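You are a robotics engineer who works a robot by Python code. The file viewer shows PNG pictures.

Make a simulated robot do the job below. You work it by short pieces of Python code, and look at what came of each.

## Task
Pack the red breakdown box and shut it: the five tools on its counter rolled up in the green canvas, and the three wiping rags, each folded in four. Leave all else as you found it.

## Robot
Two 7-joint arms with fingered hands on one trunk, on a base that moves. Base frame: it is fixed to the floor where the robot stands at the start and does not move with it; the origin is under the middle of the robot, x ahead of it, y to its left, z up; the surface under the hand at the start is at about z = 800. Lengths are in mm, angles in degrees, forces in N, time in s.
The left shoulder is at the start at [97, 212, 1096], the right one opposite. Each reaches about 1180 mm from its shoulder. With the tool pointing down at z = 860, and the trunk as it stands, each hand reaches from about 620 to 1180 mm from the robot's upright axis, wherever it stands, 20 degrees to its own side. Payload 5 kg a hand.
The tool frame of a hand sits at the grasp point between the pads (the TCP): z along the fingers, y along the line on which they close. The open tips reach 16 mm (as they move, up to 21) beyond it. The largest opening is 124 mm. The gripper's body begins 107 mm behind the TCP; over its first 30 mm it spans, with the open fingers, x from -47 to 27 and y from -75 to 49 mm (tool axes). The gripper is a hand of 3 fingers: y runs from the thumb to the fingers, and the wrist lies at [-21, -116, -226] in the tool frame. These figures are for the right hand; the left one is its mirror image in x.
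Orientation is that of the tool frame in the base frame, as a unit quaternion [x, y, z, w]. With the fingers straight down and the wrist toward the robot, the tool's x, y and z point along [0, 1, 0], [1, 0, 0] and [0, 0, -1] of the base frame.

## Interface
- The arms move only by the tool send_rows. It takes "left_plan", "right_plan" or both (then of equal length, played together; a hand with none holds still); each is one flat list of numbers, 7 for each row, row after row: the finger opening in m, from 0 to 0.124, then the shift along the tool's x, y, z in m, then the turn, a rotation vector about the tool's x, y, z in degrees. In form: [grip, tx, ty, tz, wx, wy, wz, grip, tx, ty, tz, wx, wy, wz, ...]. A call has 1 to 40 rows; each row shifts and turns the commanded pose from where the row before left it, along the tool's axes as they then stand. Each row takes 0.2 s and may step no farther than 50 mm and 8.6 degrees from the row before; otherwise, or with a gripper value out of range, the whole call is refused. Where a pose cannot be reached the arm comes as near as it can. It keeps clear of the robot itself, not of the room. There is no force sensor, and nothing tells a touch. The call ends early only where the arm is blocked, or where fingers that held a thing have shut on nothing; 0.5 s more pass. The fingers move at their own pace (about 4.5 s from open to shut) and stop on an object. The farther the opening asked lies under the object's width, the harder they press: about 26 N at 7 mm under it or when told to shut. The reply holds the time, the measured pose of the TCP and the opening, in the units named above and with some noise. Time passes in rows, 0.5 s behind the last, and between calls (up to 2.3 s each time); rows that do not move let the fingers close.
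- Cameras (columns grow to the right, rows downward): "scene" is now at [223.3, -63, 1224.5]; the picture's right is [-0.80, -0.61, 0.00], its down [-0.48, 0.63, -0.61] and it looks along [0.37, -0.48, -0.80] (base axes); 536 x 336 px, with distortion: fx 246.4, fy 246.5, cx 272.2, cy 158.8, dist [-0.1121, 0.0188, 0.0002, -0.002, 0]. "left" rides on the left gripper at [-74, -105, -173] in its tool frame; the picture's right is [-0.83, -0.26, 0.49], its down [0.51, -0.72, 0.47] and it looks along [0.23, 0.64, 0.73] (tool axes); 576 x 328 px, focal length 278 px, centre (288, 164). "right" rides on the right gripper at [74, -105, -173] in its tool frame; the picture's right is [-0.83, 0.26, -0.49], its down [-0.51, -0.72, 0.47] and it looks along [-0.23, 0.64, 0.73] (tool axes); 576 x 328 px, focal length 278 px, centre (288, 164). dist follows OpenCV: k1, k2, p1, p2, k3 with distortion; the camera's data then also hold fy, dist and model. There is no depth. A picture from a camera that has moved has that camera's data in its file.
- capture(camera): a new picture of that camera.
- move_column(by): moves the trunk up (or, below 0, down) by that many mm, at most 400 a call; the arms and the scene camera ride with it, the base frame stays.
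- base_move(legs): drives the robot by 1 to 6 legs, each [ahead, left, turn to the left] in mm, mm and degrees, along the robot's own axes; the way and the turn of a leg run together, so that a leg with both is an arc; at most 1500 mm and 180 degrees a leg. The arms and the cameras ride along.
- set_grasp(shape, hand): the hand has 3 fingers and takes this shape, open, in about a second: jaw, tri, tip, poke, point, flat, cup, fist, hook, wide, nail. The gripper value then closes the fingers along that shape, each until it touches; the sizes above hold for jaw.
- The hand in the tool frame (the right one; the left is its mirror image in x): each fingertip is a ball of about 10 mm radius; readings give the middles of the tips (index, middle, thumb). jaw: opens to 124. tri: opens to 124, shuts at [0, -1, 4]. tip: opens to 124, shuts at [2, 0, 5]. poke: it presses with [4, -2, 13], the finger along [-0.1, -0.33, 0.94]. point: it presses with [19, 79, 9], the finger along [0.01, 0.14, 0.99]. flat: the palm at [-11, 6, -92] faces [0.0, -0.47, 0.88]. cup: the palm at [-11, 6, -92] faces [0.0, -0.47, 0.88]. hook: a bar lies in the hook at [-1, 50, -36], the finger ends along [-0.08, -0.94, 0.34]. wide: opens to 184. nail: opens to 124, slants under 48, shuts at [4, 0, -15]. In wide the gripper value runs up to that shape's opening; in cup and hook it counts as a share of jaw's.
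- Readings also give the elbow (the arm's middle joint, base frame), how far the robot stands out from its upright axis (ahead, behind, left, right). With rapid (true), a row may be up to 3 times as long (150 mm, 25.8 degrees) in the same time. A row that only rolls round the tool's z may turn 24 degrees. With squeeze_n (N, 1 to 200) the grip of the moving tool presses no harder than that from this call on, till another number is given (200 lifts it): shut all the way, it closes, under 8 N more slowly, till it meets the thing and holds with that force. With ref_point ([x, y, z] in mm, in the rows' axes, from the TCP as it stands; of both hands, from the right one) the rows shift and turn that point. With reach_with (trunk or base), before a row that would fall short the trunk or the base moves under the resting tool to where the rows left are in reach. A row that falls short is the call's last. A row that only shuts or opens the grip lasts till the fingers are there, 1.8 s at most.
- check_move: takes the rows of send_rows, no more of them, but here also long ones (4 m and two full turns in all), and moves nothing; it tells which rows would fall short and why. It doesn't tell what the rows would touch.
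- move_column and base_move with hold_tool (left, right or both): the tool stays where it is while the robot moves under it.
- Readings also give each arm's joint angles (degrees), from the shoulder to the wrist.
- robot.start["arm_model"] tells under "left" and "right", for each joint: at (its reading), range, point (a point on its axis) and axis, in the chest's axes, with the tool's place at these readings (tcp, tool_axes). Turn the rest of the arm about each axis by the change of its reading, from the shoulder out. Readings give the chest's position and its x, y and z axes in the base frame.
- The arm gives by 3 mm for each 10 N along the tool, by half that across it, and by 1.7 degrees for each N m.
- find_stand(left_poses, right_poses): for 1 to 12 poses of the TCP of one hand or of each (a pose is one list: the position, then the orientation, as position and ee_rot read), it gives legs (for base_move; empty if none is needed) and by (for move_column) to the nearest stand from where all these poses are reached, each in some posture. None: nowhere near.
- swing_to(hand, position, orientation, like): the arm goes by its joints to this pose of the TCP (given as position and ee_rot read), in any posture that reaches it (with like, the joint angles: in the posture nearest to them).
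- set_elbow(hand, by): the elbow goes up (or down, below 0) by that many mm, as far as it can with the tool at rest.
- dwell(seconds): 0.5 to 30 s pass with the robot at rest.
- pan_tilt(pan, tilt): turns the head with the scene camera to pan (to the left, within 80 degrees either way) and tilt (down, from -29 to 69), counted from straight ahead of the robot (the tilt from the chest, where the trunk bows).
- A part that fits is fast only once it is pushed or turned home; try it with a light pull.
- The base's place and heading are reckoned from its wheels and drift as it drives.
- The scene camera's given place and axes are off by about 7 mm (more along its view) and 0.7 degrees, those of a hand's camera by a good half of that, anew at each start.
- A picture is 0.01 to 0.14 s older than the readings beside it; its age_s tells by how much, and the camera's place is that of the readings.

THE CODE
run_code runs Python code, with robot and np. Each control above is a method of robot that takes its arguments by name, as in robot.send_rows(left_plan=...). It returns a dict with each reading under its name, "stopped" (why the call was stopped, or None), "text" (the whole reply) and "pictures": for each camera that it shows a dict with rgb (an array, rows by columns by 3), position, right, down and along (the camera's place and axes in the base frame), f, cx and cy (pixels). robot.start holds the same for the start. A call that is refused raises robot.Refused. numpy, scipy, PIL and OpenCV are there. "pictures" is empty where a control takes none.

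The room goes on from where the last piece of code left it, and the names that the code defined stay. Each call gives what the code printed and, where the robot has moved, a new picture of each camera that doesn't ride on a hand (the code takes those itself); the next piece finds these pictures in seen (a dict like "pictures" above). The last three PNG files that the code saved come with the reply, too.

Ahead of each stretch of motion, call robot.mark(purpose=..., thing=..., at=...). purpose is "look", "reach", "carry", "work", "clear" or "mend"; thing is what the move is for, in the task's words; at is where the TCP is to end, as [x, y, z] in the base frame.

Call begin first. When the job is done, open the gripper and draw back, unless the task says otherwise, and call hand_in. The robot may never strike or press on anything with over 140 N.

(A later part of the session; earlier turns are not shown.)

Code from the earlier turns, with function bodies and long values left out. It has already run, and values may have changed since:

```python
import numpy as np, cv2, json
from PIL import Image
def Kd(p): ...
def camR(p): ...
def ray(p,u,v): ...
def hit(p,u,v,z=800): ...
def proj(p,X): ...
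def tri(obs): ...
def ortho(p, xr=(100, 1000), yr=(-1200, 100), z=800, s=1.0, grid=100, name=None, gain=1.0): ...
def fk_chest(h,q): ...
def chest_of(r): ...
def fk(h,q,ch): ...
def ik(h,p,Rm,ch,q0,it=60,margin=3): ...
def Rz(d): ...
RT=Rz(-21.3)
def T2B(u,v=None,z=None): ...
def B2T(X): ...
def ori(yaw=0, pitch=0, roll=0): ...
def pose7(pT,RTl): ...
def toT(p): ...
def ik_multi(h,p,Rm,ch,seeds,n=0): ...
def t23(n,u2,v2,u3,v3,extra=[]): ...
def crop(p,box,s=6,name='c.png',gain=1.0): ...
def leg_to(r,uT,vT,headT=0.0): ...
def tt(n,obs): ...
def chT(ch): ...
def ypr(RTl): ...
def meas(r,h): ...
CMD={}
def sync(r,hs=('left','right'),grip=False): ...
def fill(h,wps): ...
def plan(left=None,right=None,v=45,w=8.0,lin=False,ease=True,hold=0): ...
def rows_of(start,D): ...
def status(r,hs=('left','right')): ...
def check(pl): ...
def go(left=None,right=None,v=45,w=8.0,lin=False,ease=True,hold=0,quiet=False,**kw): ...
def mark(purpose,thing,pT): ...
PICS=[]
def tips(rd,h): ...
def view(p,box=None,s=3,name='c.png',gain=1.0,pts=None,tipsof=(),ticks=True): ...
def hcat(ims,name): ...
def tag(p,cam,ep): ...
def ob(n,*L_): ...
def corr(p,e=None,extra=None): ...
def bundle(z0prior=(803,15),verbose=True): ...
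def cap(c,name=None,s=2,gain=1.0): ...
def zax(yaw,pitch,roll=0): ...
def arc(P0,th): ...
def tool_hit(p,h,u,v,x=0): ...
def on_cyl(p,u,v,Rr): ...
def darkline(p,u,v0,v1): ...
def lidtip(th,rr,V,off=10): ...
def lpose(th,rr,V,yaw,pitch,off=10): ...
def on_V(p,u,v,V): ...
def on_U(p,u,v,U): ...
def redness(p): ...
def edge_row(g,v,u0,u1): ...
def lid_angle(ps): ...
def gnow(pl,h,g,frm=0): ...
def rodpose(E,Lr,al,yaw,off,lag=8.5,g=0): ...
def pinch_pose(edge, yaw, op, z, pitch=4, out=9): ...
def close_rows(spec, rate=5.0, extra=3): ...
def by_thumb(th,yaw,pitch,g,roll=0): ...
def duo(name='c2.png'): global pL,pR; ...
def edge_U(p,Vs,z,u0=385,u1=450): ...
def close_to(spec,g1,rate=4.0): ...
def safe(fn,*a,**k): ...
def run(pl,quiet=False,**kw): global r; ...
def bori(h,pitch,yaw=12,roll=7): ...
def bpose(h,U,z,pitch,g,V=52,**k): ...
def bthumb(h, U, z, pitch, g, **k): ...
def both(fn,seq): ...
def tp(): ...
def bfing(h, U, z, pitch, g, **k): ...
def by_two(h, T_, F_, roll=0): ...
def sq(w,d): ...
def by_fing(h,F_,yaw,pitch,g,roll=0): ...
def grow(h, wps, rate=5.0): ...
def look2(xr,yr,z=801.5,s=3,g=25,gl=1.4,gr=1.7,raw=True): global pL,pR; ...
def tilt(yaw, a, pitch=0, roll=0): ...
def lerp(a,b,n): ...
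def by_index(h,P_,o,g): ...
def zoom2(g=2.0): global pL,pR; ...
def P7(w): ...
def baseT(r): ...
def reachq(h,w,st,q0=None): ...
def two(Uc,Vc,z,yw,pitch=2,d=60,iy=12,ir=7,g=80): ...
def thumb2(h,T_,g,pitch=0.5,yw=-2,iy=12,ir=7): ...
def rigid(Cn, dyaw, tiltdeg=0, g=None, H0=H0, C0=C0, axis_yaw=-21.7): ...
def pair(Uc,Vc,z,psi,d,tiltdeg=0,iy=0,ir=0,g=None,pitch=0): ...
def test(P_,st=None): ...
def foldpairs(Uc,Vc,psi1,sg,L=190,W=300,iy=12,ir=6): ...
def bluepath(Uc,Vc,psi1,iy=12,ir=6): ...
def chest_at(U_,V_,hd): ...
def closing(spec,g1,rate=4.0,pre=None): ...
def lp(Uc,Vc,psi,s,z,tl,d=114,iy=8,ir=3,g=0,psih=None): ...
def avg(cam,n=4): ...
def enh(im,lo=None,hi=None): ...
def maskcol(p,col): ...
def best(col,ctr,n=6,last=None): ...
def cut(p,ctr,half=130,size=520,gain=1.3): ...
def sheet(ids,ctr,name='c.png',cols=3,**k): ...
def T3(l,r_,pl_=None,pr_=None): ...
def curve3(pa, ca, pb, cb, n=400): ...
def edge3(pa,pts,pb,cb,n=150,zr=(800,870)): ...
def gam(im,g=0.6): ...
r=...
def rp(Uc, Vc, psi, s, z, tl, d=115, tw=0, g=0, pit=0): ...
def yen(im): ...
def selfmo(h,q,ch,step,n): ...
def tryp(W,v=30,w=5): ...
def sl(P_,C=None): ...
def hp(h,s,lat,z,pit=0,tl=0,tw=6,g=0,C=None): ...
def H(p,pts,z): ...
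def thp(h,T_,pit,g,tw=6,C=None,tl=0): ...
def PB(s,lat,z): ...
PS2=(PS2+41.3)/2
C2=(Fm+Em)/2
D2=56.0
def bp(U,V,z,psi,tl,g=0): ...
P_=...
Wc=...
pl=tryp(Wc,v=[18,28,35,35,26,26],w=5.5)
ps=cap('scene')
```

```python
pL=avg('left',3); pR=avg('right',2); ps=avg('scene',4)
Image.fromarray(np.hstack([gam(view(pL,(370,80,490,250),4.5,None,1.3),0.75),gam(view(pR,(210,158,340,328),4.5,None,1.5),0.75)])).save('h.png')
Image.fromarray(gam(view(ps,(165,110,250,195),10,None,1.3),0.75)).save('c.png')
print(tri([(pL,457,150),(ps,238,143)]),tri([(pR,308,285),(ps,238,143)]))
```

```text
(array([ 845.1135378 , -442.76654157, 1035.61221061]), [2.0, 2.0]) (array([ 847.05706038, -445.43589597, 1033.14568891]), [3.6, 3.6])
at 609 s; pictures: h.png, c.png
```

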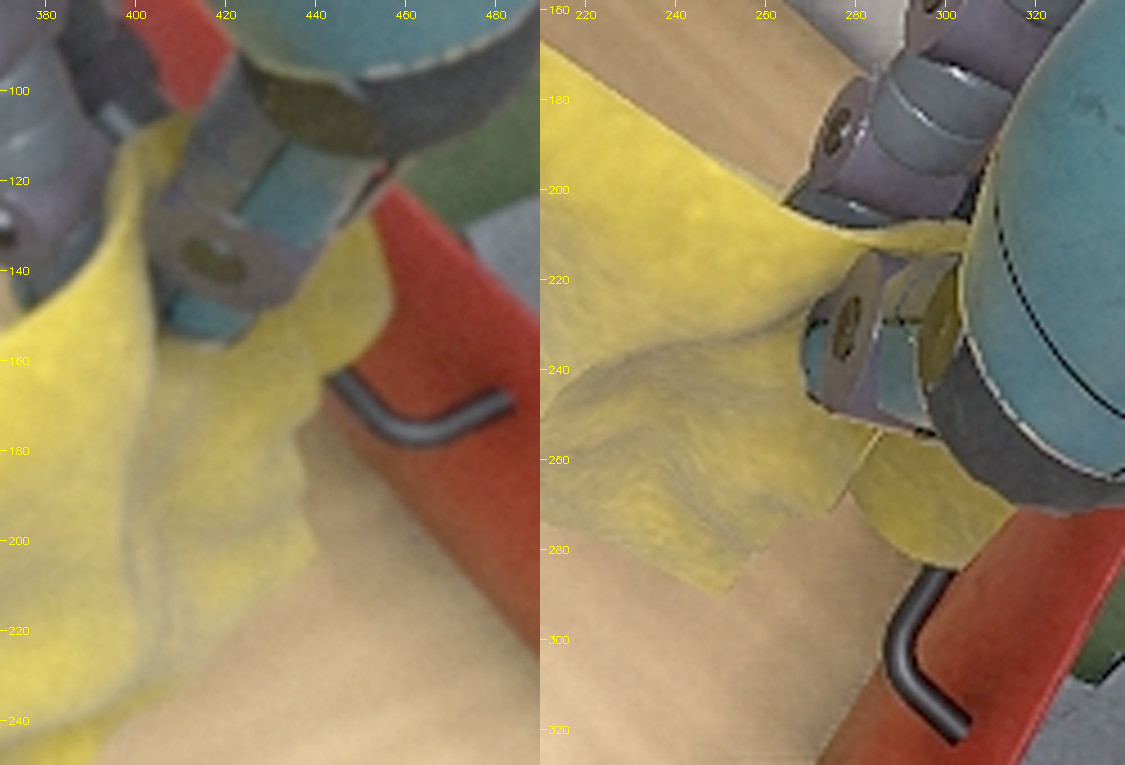

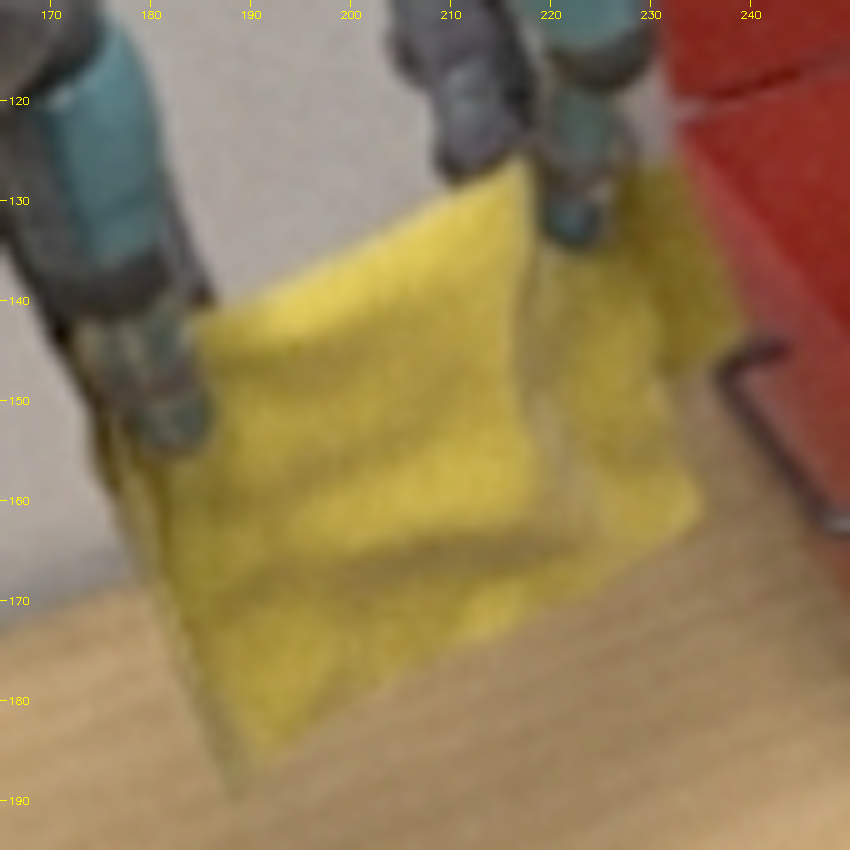

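```python
Wd=[bp(818,-560,1114,0,-5),bp(814,-634,1080,-3,-8),bp(814,-636,958,-3,-12),bp(816,-636,930,-3,-14),bp(850,-637,910,-3,-17),bp(885,-638,893,-3,-20),bp(913,-639,880,-3,-22)]
pl=tryp(Wd,v=[35,26,26,16,16,16,14],w=5)
safe(run,pl); tp(); look2(None,None,gl=1.8,gr=2.2)
ps=cap('scene'); view(ps,(220,60,380,210),6,'c.png',1.3)
```

```text
25 every row is in reach
left at [913.6, -584.6, 882.2, -10.4, -21.9, -10.1, 0.0] err [-2.4, -1.5, -1.8, -0.1, 0.1, -0.0] q [68, 2, -62, 52, 45, -73, 53] elb [664.0, -144.0, 1150.0]
right at [912.0, -694.8, 879.3, 4.5, -22.1, 9.9, 0.0] err [1.9, 0.1, -0.7, 0.2, -0.2, -0.2] q [89, 26, -111, 43, 118, -54, -14] elb [488.0, -704.0, 1291.0]
[[914.0, -594.0, 878.0], [923.0, -572.0, 874.0], [902.0, -579.0, 883.0]] [[912.0, -684.0, 875.0], [917.0, -709.0, 871.0], [899.0, -698.0, 882.0]] 0.0 0.0
at 616 s; pictures: scene, h.png, c.png
```

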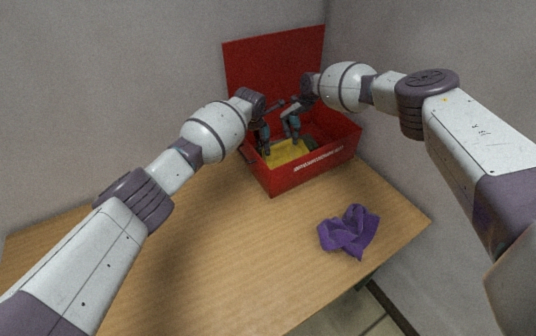

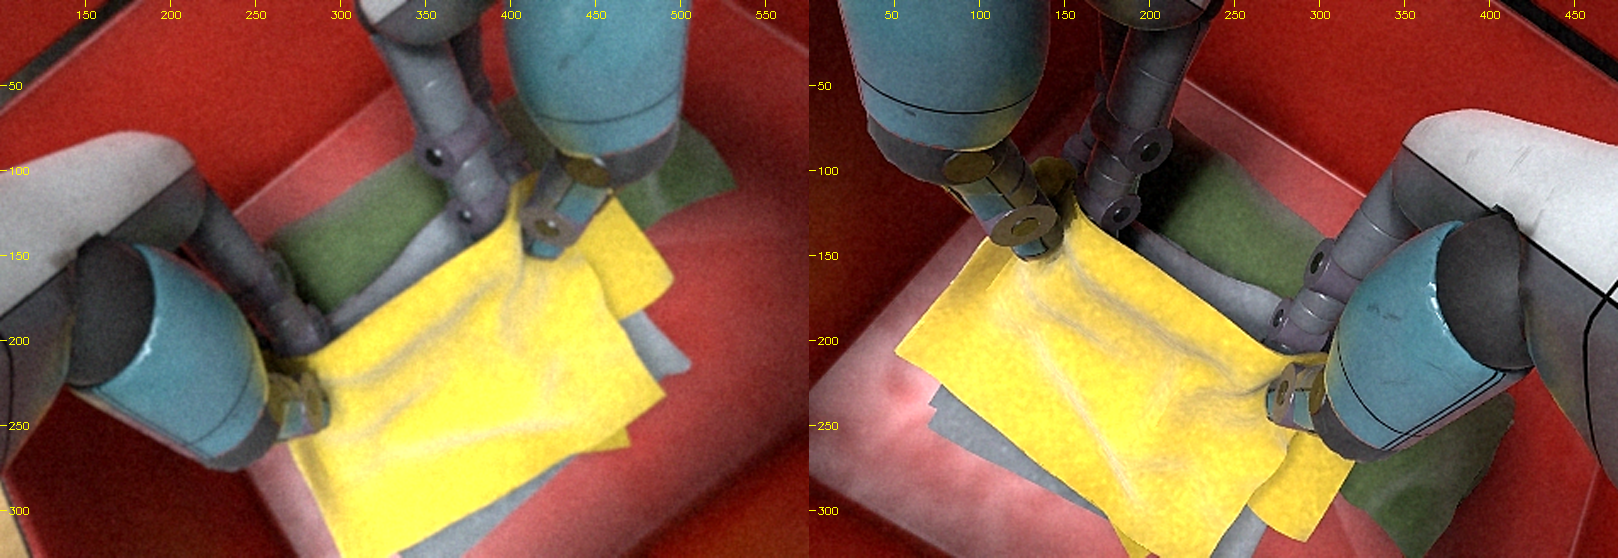

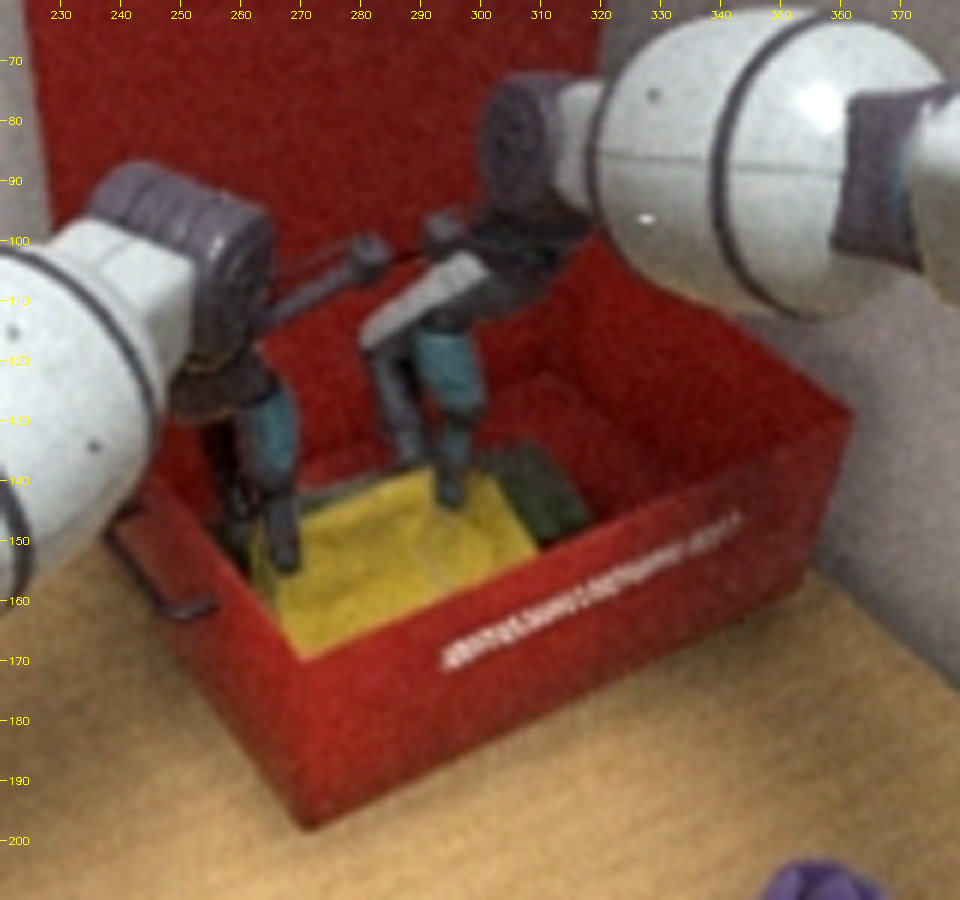

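```python
mark('clear','yellow wiping rag',bp(938,-639,935,-3,-4)['right'])
Wo=[bp(920,-639,876,-3,-23,6),bp(926,-639,879,-3,-21,22),bp(944,-639,894,-3,-12,33),bp(936,-639,940,-3,-4,44)]
safe(run,{h:np.array([*lerp(CMD[h],Wo[0][h],2),*lerp(Wo[0][h],Wo[1][h],3),*lerp(Wo[1][h],Wo[2][h],3),*lerp(Wo[2][h],Wo[3][h],3)]) for h in ('left','right')}); tp()
look2(None,None,gl=1.3,gr=1.7)
ps=cap('scene'); view(ps,(220,60,380,210),6,'c.png',1.3)
```

```text
left at [937.9, -583.6, 942.7, -13.3, -4.1, -7.3, 44.6] err [-1.0, -0.5, -1.3, -0.2, -0.1, 0.1] q [70, 7, -67, 67, 31, -72, 63] elb [683.0, -102.0, 1156.0]
right at [936.0, -695.5, 939.6, 7.0, -4.3, 7.2, 43.9] err [2.9, -0.6, -0.4, 0.0, -0.3, -0.2] q [95, 36, -112, 62, 111, -35, -7] elb [433.0, -766.0, 1335.0]
[[965.0, -600.0, 937.0], [972.0, -576.0, 933.0], [906.0, -576.0, 942.0]] [[966.0, -682.0, 933.0], [969.0, -706.0, 931.0], [903.0, -700.0, 938.0]] 44.6 43.9
at 618 s; pictures: scene, h.png, c.png
```

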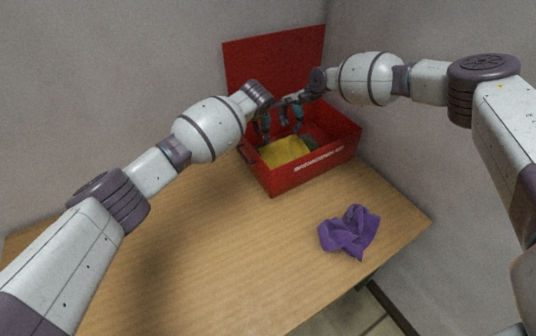

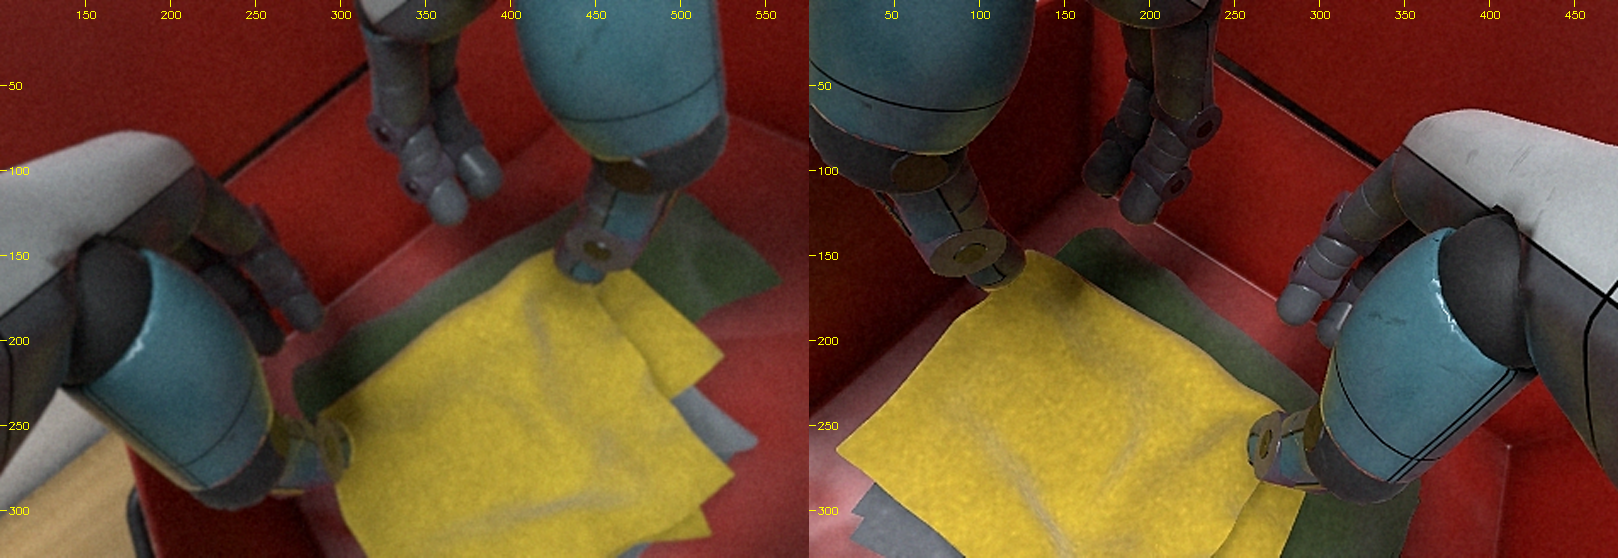

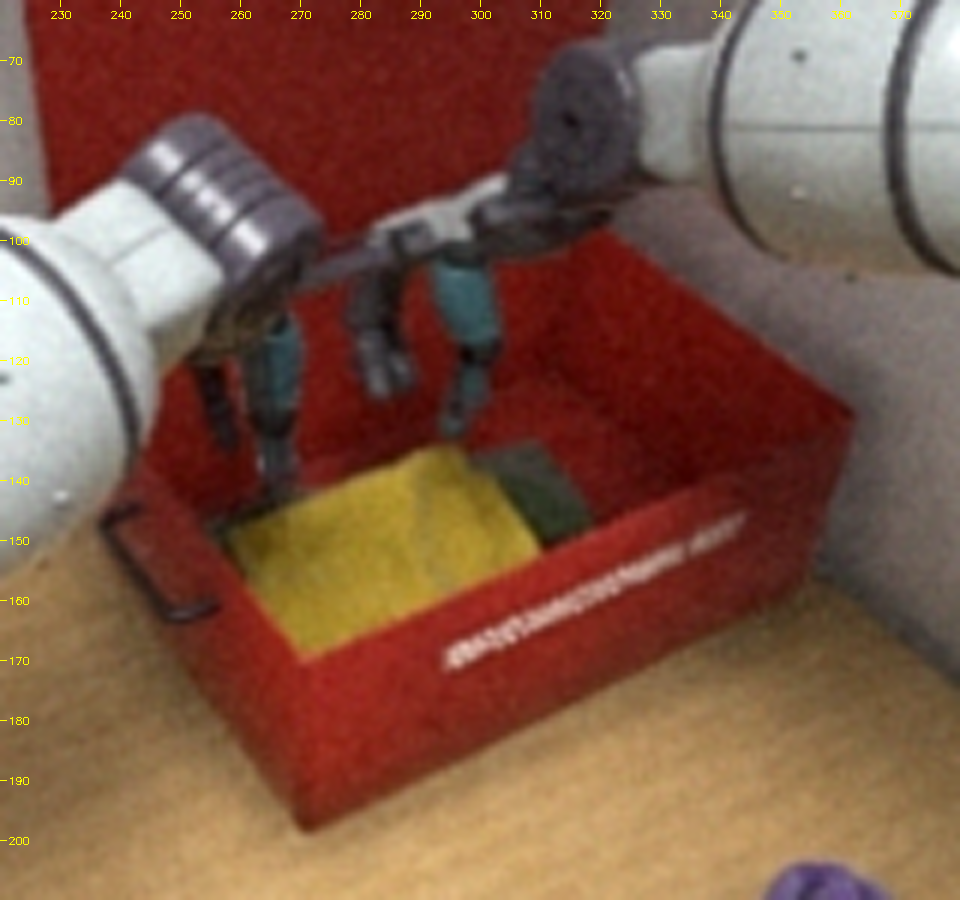

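```python
ids=[(p['id'],p['cam']) for p in PICS[-6:]]; print(ids)
pL0,pR0=corr(PICS[-6]),corr(PICS[-5])
print('top',tri([(pL,531,279),(pL0,491,233)]),'second',tri([(pL,517,313),(pL0,470,261)]),'far',tri([(pL,525,209),(pL0,497,163)]),tri([(pR0,291,318),(pL0,497,167)]))
print('near-left',tri([(pR,16,264),(pR0,50,207)]))
a=ortho(pL,(770,1010),(-790,-510),z=830,s=2.5,grid=25,gain=1.3); b=ortho(pR,(770,1010),(-790,-510),z=826,s=2.5,grid=25,gain=1.7)
Image.fromarray(np.hstack([a,b])).save('o.png')
Image.fromarray(gam(view(pL0,(420,100,540,280),6,None,1.1),0.9)).save('h.png')
```

```text
[(422, 'left'), (423, 'right'), (424, 'scene'), (425, 'left'), (426, 'right'), (427, 'scene')]
top (array([ 816.84906395, -704.46365522,  856.1784905 ]), [2.1, 2.1]) second (array([ 804.50147341, -685.10153437,  832.2781669 ]), [1.6, 1.6]) far (array([ 852.39183553, -739.87457219,  867.01704353]), [2.4, 2.4]) (array([ 851.03959627, -737.94989635,  861.23816203]), [1.8, 1.8])
near-left (array([ 830.68873949, -542.15207828,  841.27911686]), [0.0, 0.0])
at 618 s; pictures: o.png, h.png
```

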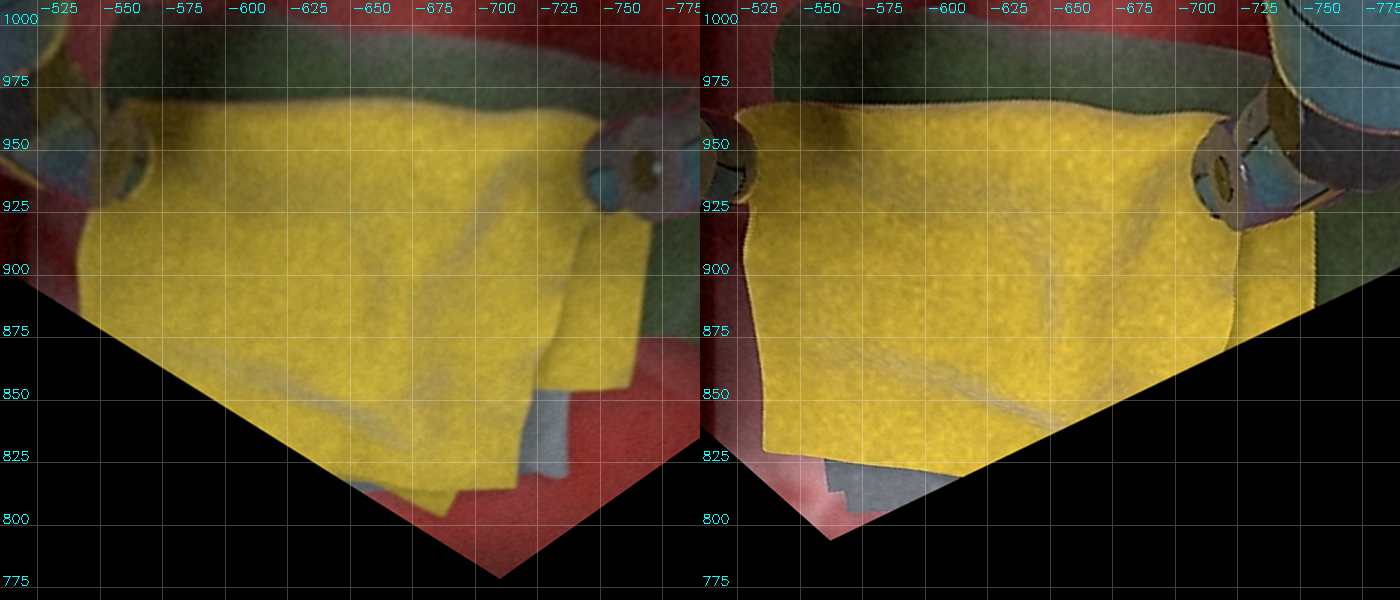

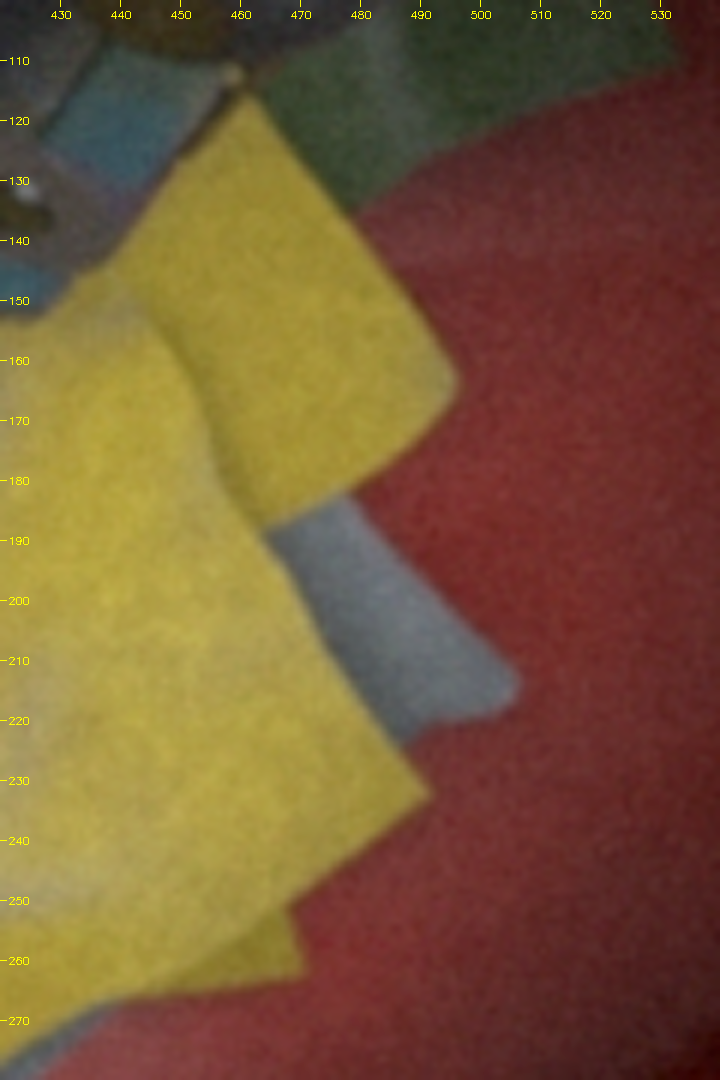

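```python
wr=by_index('right',[872,-756,892],(0,-10,-4),16); wl=[890,-592,918,-10,-4,-4,14]
print(np.round(wr),test({'left':wl,'right':wr}))
pl=plan(left=[wl],right=[wr],v=14,w=4); res=check(pl)
if 'every row' in res['text']:
    mark('mend','yellow wiping rag',[850,-765,815]); safe(run,pl); tp()
    pL1,pR1=pL,pR; look2(None,None,gl=1.3,gr=1.7)
```

```text
[ 855. -764.  900.    0.  -10.   -4.   16.]   l J4 71 J6 -73 J7 78 e0,0 elbV -108  r J4 73 J6 -44 J7 16 e0,0 elbV -806
check(9 rows): every row is in reach
left fingertips at the last pose, as now bent (base frame): [[634.0, -899.0, 910.0], [647.0, -878.0, 909.0], [584.0, -858.0, 916.0]]
right fingertips at the last pose, as now bent (base frame): [[553.0, -1027.0, 889.0], [544.0, -1049.0, 891.0], [491.0, -1012.0, 903.0]]
left at [888.7, -592.7, 916.2, -10.1, -3.9, -4.2, 14.5] err [-1.3, -0.7, -1.8, -0.1, 0.1, -0.2] q [67, 6, -70, 71, 26, -78, 70] elb [668.0, -114.0, 1137.0]
right at [857.4, -765.1, 900.3, 0.0, -10.3, -4.1, 17.5] err [2.0, -1.1, -0.1, 0.0, -0.3, -0.1] q [100, 41, -124, 72, 89, -34, 17] elb [400.0, -792.0, 1364.0]
[[902.0, -604.0, 912.0], [907.0, -579.0, 910.0], [875.0, -591.0, 914.0]] [[871.0, -756.0, 894.0], [874.0, -781.0, 895.0], [839.0, -765.0, 900.0]] 14.5 17.5
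at 621 s; pictures: scene, h.png
```

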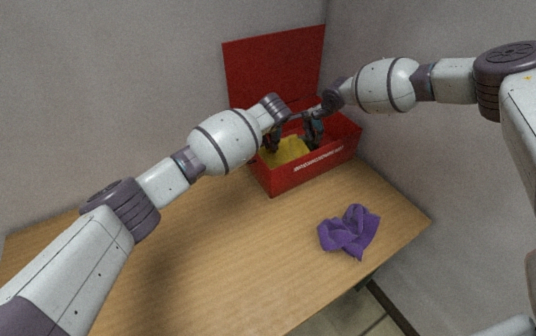

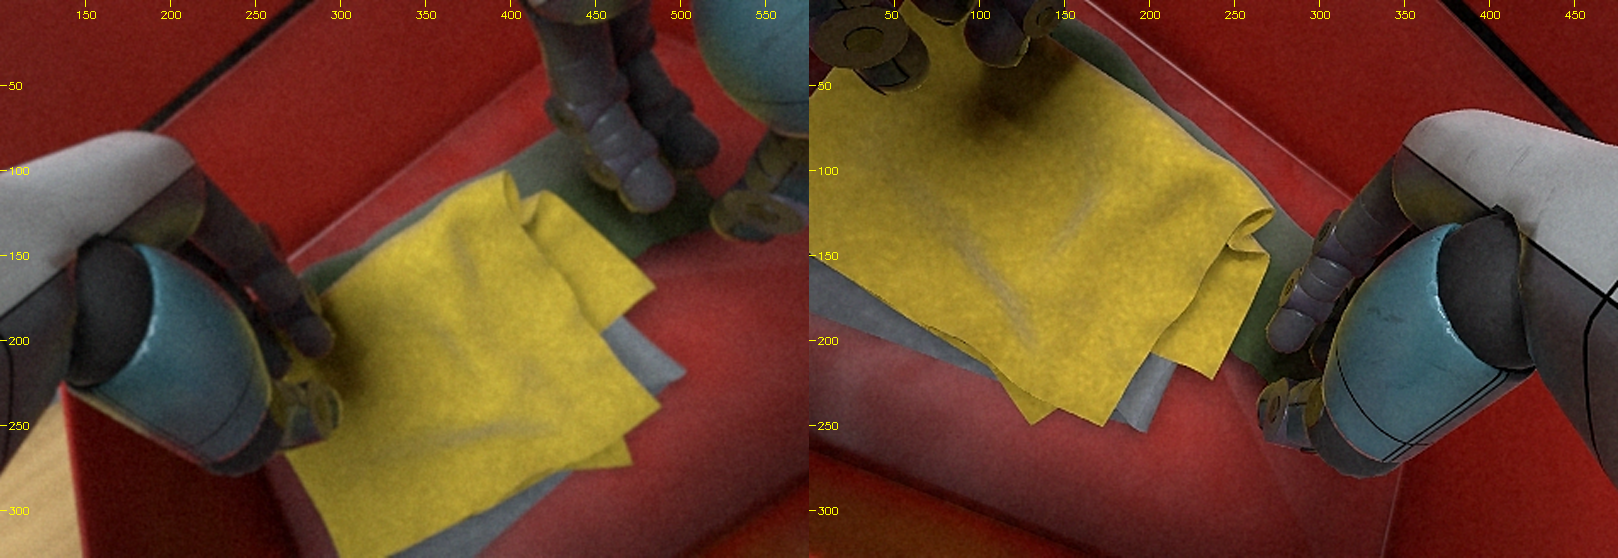

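```python
Tp=tips(r,'right'); offb=proj(pL,Tp[0])[0]-[480,108]; print(offb)
Image.fromarray(np.hstack([gam(view(pL,(380,90,520,290),4,None,1.3),0.8),gam(view(pR,(115,90,295,290),4,None,1.7),0.8)])).save('h.png')
for nm,l,r_ in [('A',(485,169),(237.5,222.5)),('top',(488.5,238),(172,250.5)),('second',(471.5,273),(130.5,249.5)),('blue',(503,219),(197,254)),('pleat',(423,112),(270,150)),('fold',(396,101),(271,123))]:
    X,e=tri([(pL,*(np.array(l)+offb)),(pR,*r_)]); print(nm,X.round(0),e)
```

```text
[-1.97506703 10.46446288]
A [ 852. -751.  830.] [2.9, 2.9]
top [ 810. -715.  806.] [2.0, 2.0]
second [ 797. -685.  799.] [2.5, 2.5]
blue [ 816. -736.  804.] [2.5, 2.5]
pleat [ 903. -733.  886.] [2.8, 2.8]
fold [ 921. -722.  894.] [1.8, 1.8]
at 621 s; pictures: h.png
```

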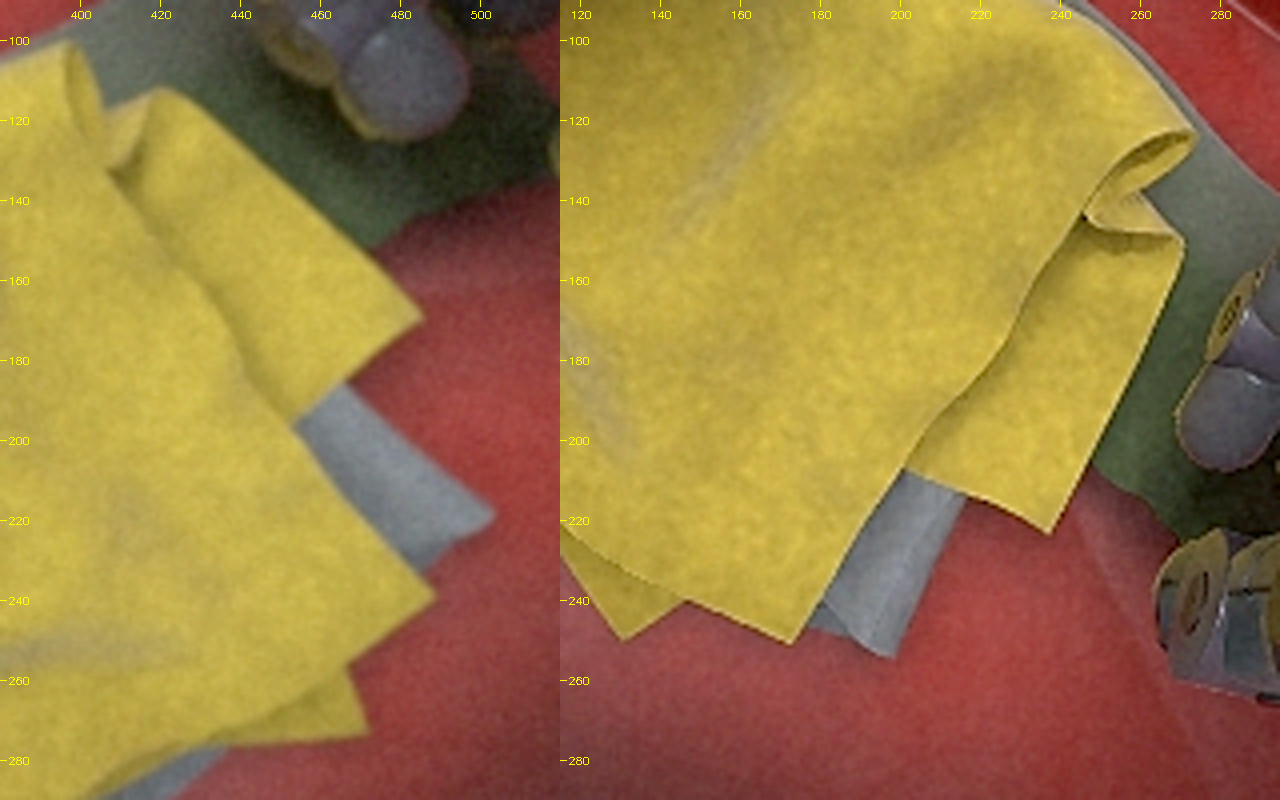

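```python
sync(r)
wl=[912,-636,872,-14,-6,-6,8]; wr0=by_index('right',[862,-740,862],(8,-10,-3),16); wr1=by_index('right',[856,-738,835],(8,-10,-3),16)
pl=plan(left=[[908,-628,905,-13,-5,-6,10],wl],right=[wr0,wr1],v=12,w=4); res=check(pl)
if 'every row' in res['text']:
    safe(run,pl); tp(); look2(None,None,gl=1.3,gr=1.7)
```

```text
check(8 rows): every row is in reach
left fingertips at the last pose, as now bent (base frame): [[625.0, -940.0, 868.0], [640.0, -920.0, 865.0], [606.0, -917.0, 871.0]]
right fingertips at the last pose, as now bent (base frame): [[528.0, -997.0, 836.0], [525.0, -1021.0, 837.0], [495.0, -998.0, 843.0]]
left at [911.4, -636.7, 873.1, -14.0, -5.9, -5.6, 7.3] err [-0.6, -0.7, 1.1, 0.0, 0.1, 0.4] q [68, -2, -69, 54, 29, -66, 62] elb [650.0, -169.0, 1145.0]
right at [841.2, -747.5, 843.9, 8.1, -10.0, -3.0, 15.2] err [0.5, 0.9, 0.7, 0.1, 0.0, 0.0] q [94, 41, -122, 71, 93, -29, 5] elb [397.0, -790.0, 1328.0]
[[921.0, -649.0, 867.0], [928.0, -625.0, 866.0], [896.0, -635.0, 870.0]] [[857.0, -737.0, 835.0], [860.0, -761.0, 837.0], [821.0, -750.0, 843.0]] 7.3 15.2
at 624 s; pictures: scene, h.png
```

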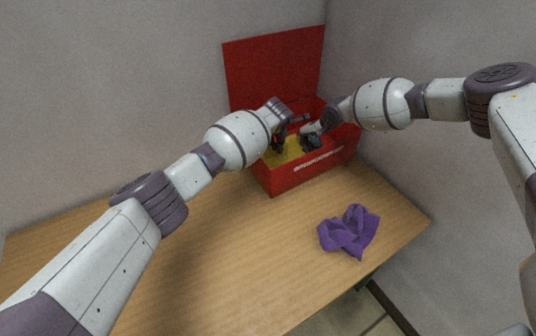

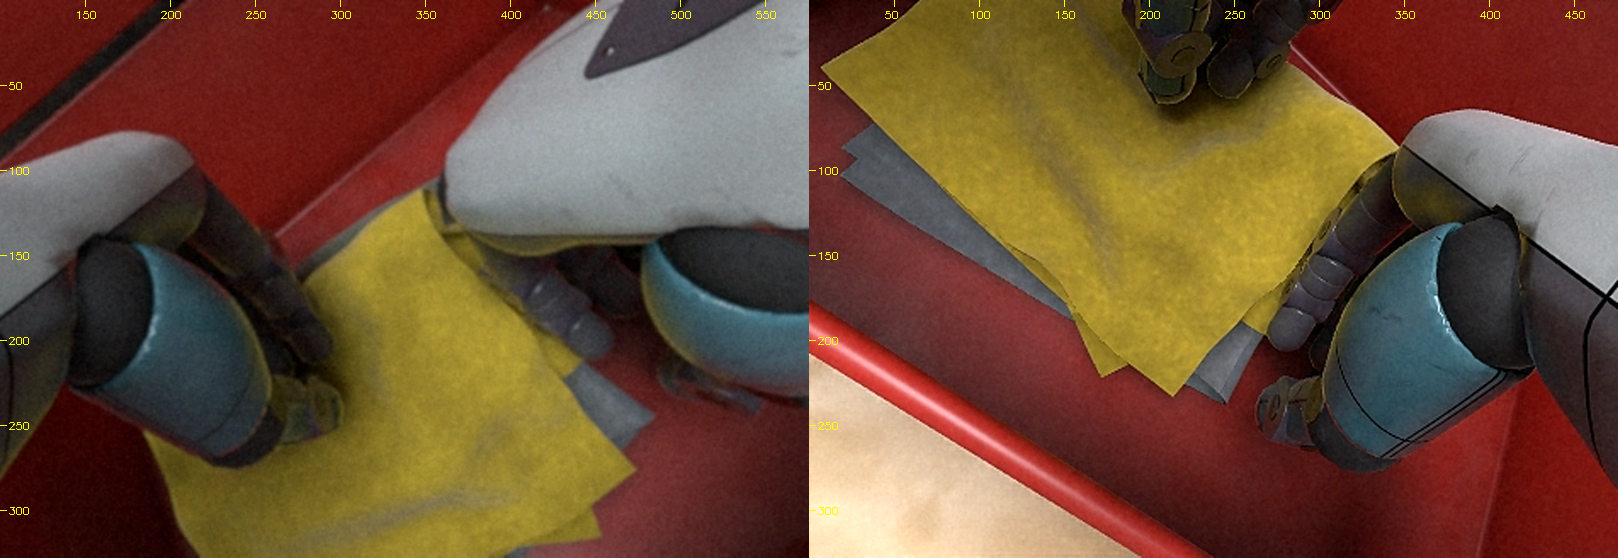

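```python
ps=avg('scene',3); pr=avg('right',3); pl_=avg('left',3)
Image.fromarray(view(ps,(0,0,536,336),2.4,None,1.1)).save('s.png')
Image.fromarray(view(pr,(0,0,576,328),2.2,None,1.1)).save('r.png')
Image.fromarray(view(pl_,(0,0,576,328),2.2,None,1.1)).save('l.png')
```

```text
at 624 s; pictures: s.png, r.png, l.png
```

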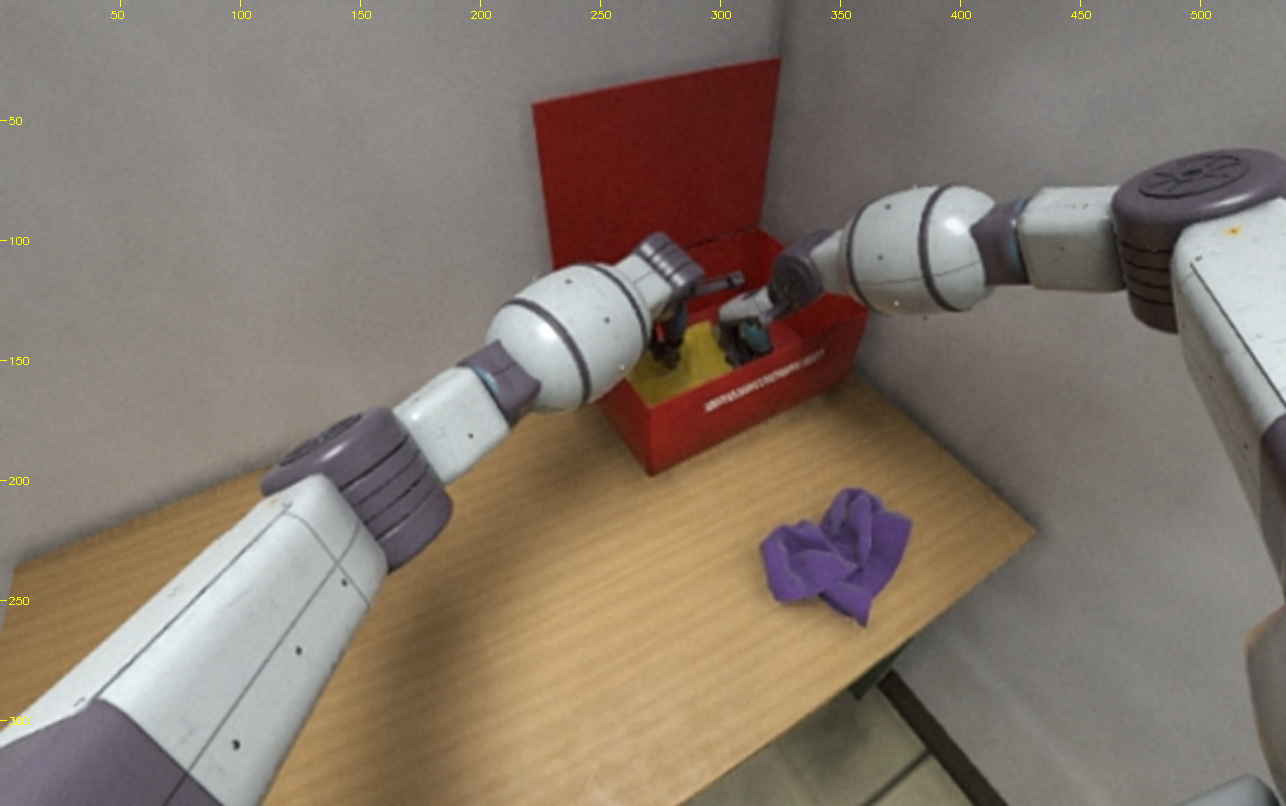

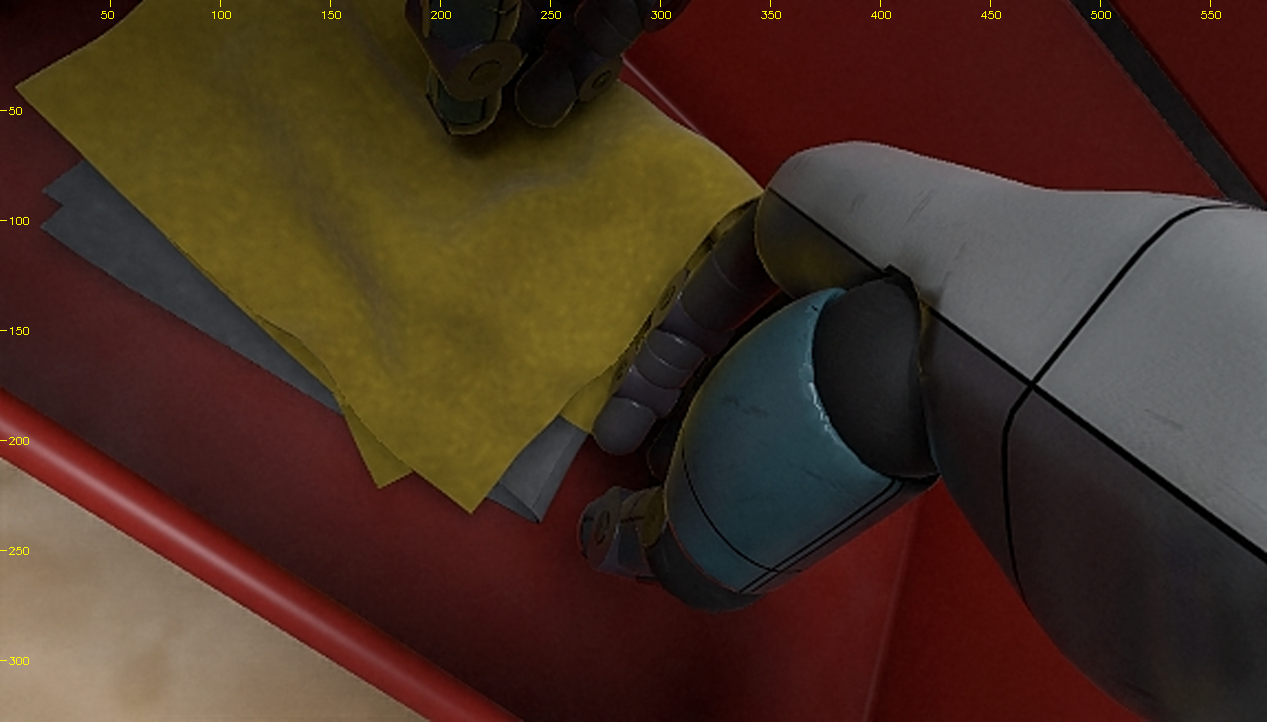

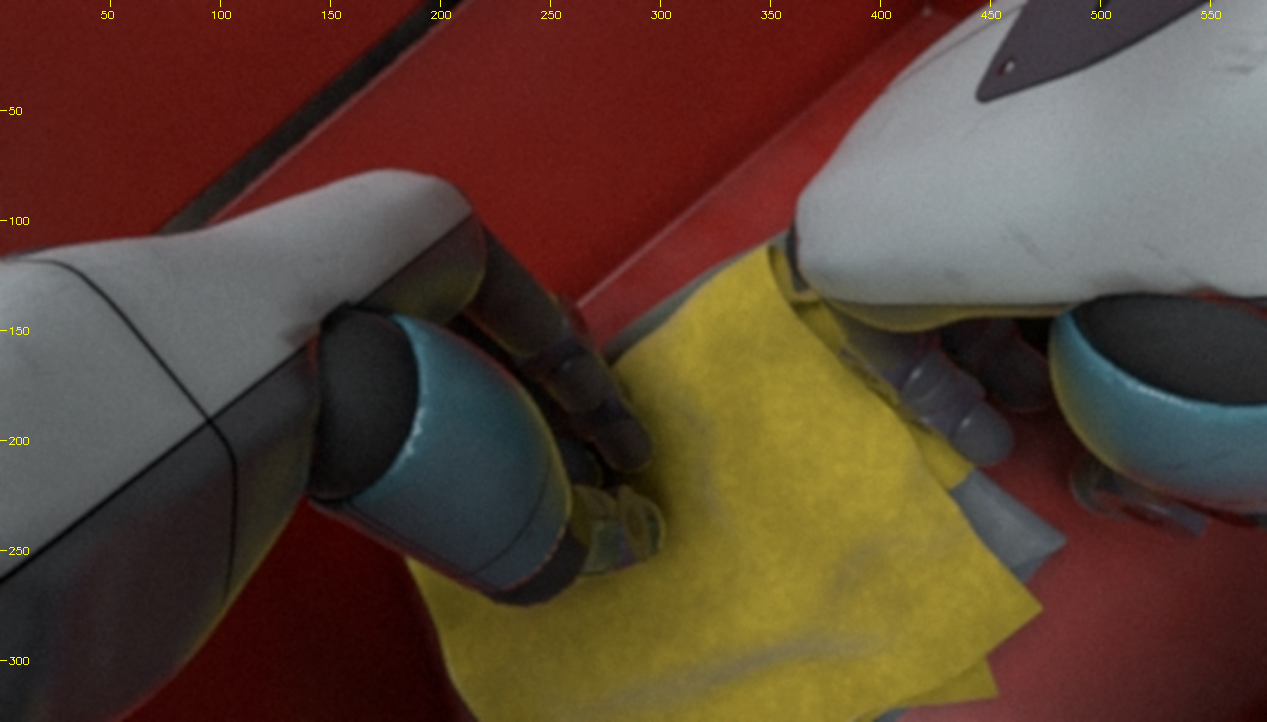

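```python
a=view(pr,(190,110,330,260),5,None,2.0,tipsof=('right',)); b=view(pl_,(360,130,520,280),5,None,1.5,tipsof=('right',))
Image.fromarray(np.hstack([a,b])).save('h.png')
tp(); status(r)
for (u,v),(u2,v2) in [((214,233),(473,276)),((245,237),(484,245)),((173,222),(453,315)),((269,197),(441,213))]:
    print(tri([(pr,u,v),(pl_,u2,v2-4.5)]))
```

```text
[[921.0, -649.0, 867.0], [928.0, -625.0, 866.0], [896.0, -635.0, 870.0]] [[857.0, -737.0, 835.0], [860.0, -761.0, 837.0], [821.0, -750.0, 843.0]] 7.3 15.2
left at [911.4, -636.7, 873.1, -14.0, -5.9, -5.6, 7.3] err [-0.6, -0.7, 1.1, 0.0, 0.1, 0.4] q [68, -2, -69, 54, 29, -66, 62] elb [650.0, -169.0, 1145.0]
right at [841.2, -747.5, 843.9, 8.1, -10.0, -3.0, 15.2] err [0.5, 0.9, 0.7, 0.1, 0.0, 0.0] q [94, 41, -122, 71, 93, -29, 5] elb [397.0, -790.0, 1328.0]
(array([ 811.35710442, -720.38585662,  803.07451435]), [4.4, 4.4])
(array([ 822.05925943, -742.38813568,  806.33688683]), [4.3, 4.3])
(array([ 800.79700505, -690.40055489,  802.65332629]), [4.1, 4.1])
(array([ 855.50765247, -736.36275121,  821.37734396]), [3.0, 3.0])
at 624 s; pictures: h.png
```

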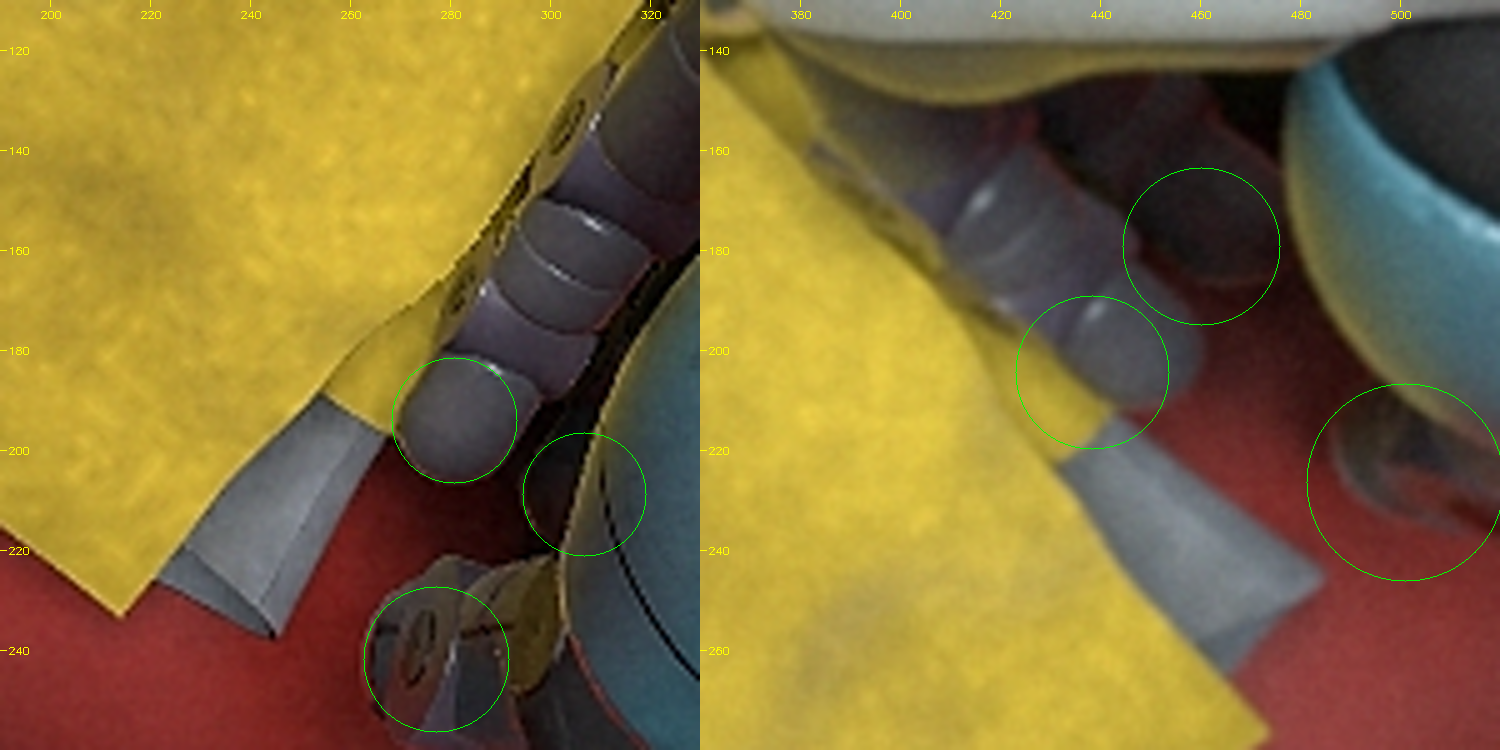

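```python
mark('mend','yellow rag corner',(841,-743,830))
L1=[912,-636,870,-14,-6,-6,8]
go(left=[L1,L1],right=[by_index('right',[860,-731,829],(8,-10,-3),16),by_index('right',[857,-730,820],(8,-10,-3),16)],v=8,w=3,hold=1)
tp()
pr=avg('right',3); pl_=avg('left',3)
a=view(pr,(180,110,330,260),5,None,2.0,tipsof=('right',)); b=view(pl_,(360,150,510,300),5,None,1.5,tipsof=('right',))
Image.fromarray(np.hstack([a,b])).save('h.png')
```

```text
left at [911.3, -636.6, 870.1, -14.0, -5.9, -5.6, 7.3] err [-0.7, -0.6, 0.1, 0.0, 0.1, 0.4] q [68, -2, -69, 54, 29, -66, 62] elb [649.0, -170.0, 1144.0]
right at [843.0, -739.3, 828.8, 8.1, -10.0, -2.9, 14.2] err [1.3, 1.1, 0.6, 0.1, -0.0, 0.1] q [92, 40, -122, 70, 92, -28, 6] elb [403.0, -785.0, 1318.0]
[[921.0, -649.0, 864.0], [928.0, -625.0, 863.0], [896.0, -634.0, 867.0]] [[859.0, -728.0, 820.0], [862.0, -753.0, 822.0], [823.0, -742.0, 828.0]] 7.3 14.2
at 625 s; pictures: scene, h.png
```

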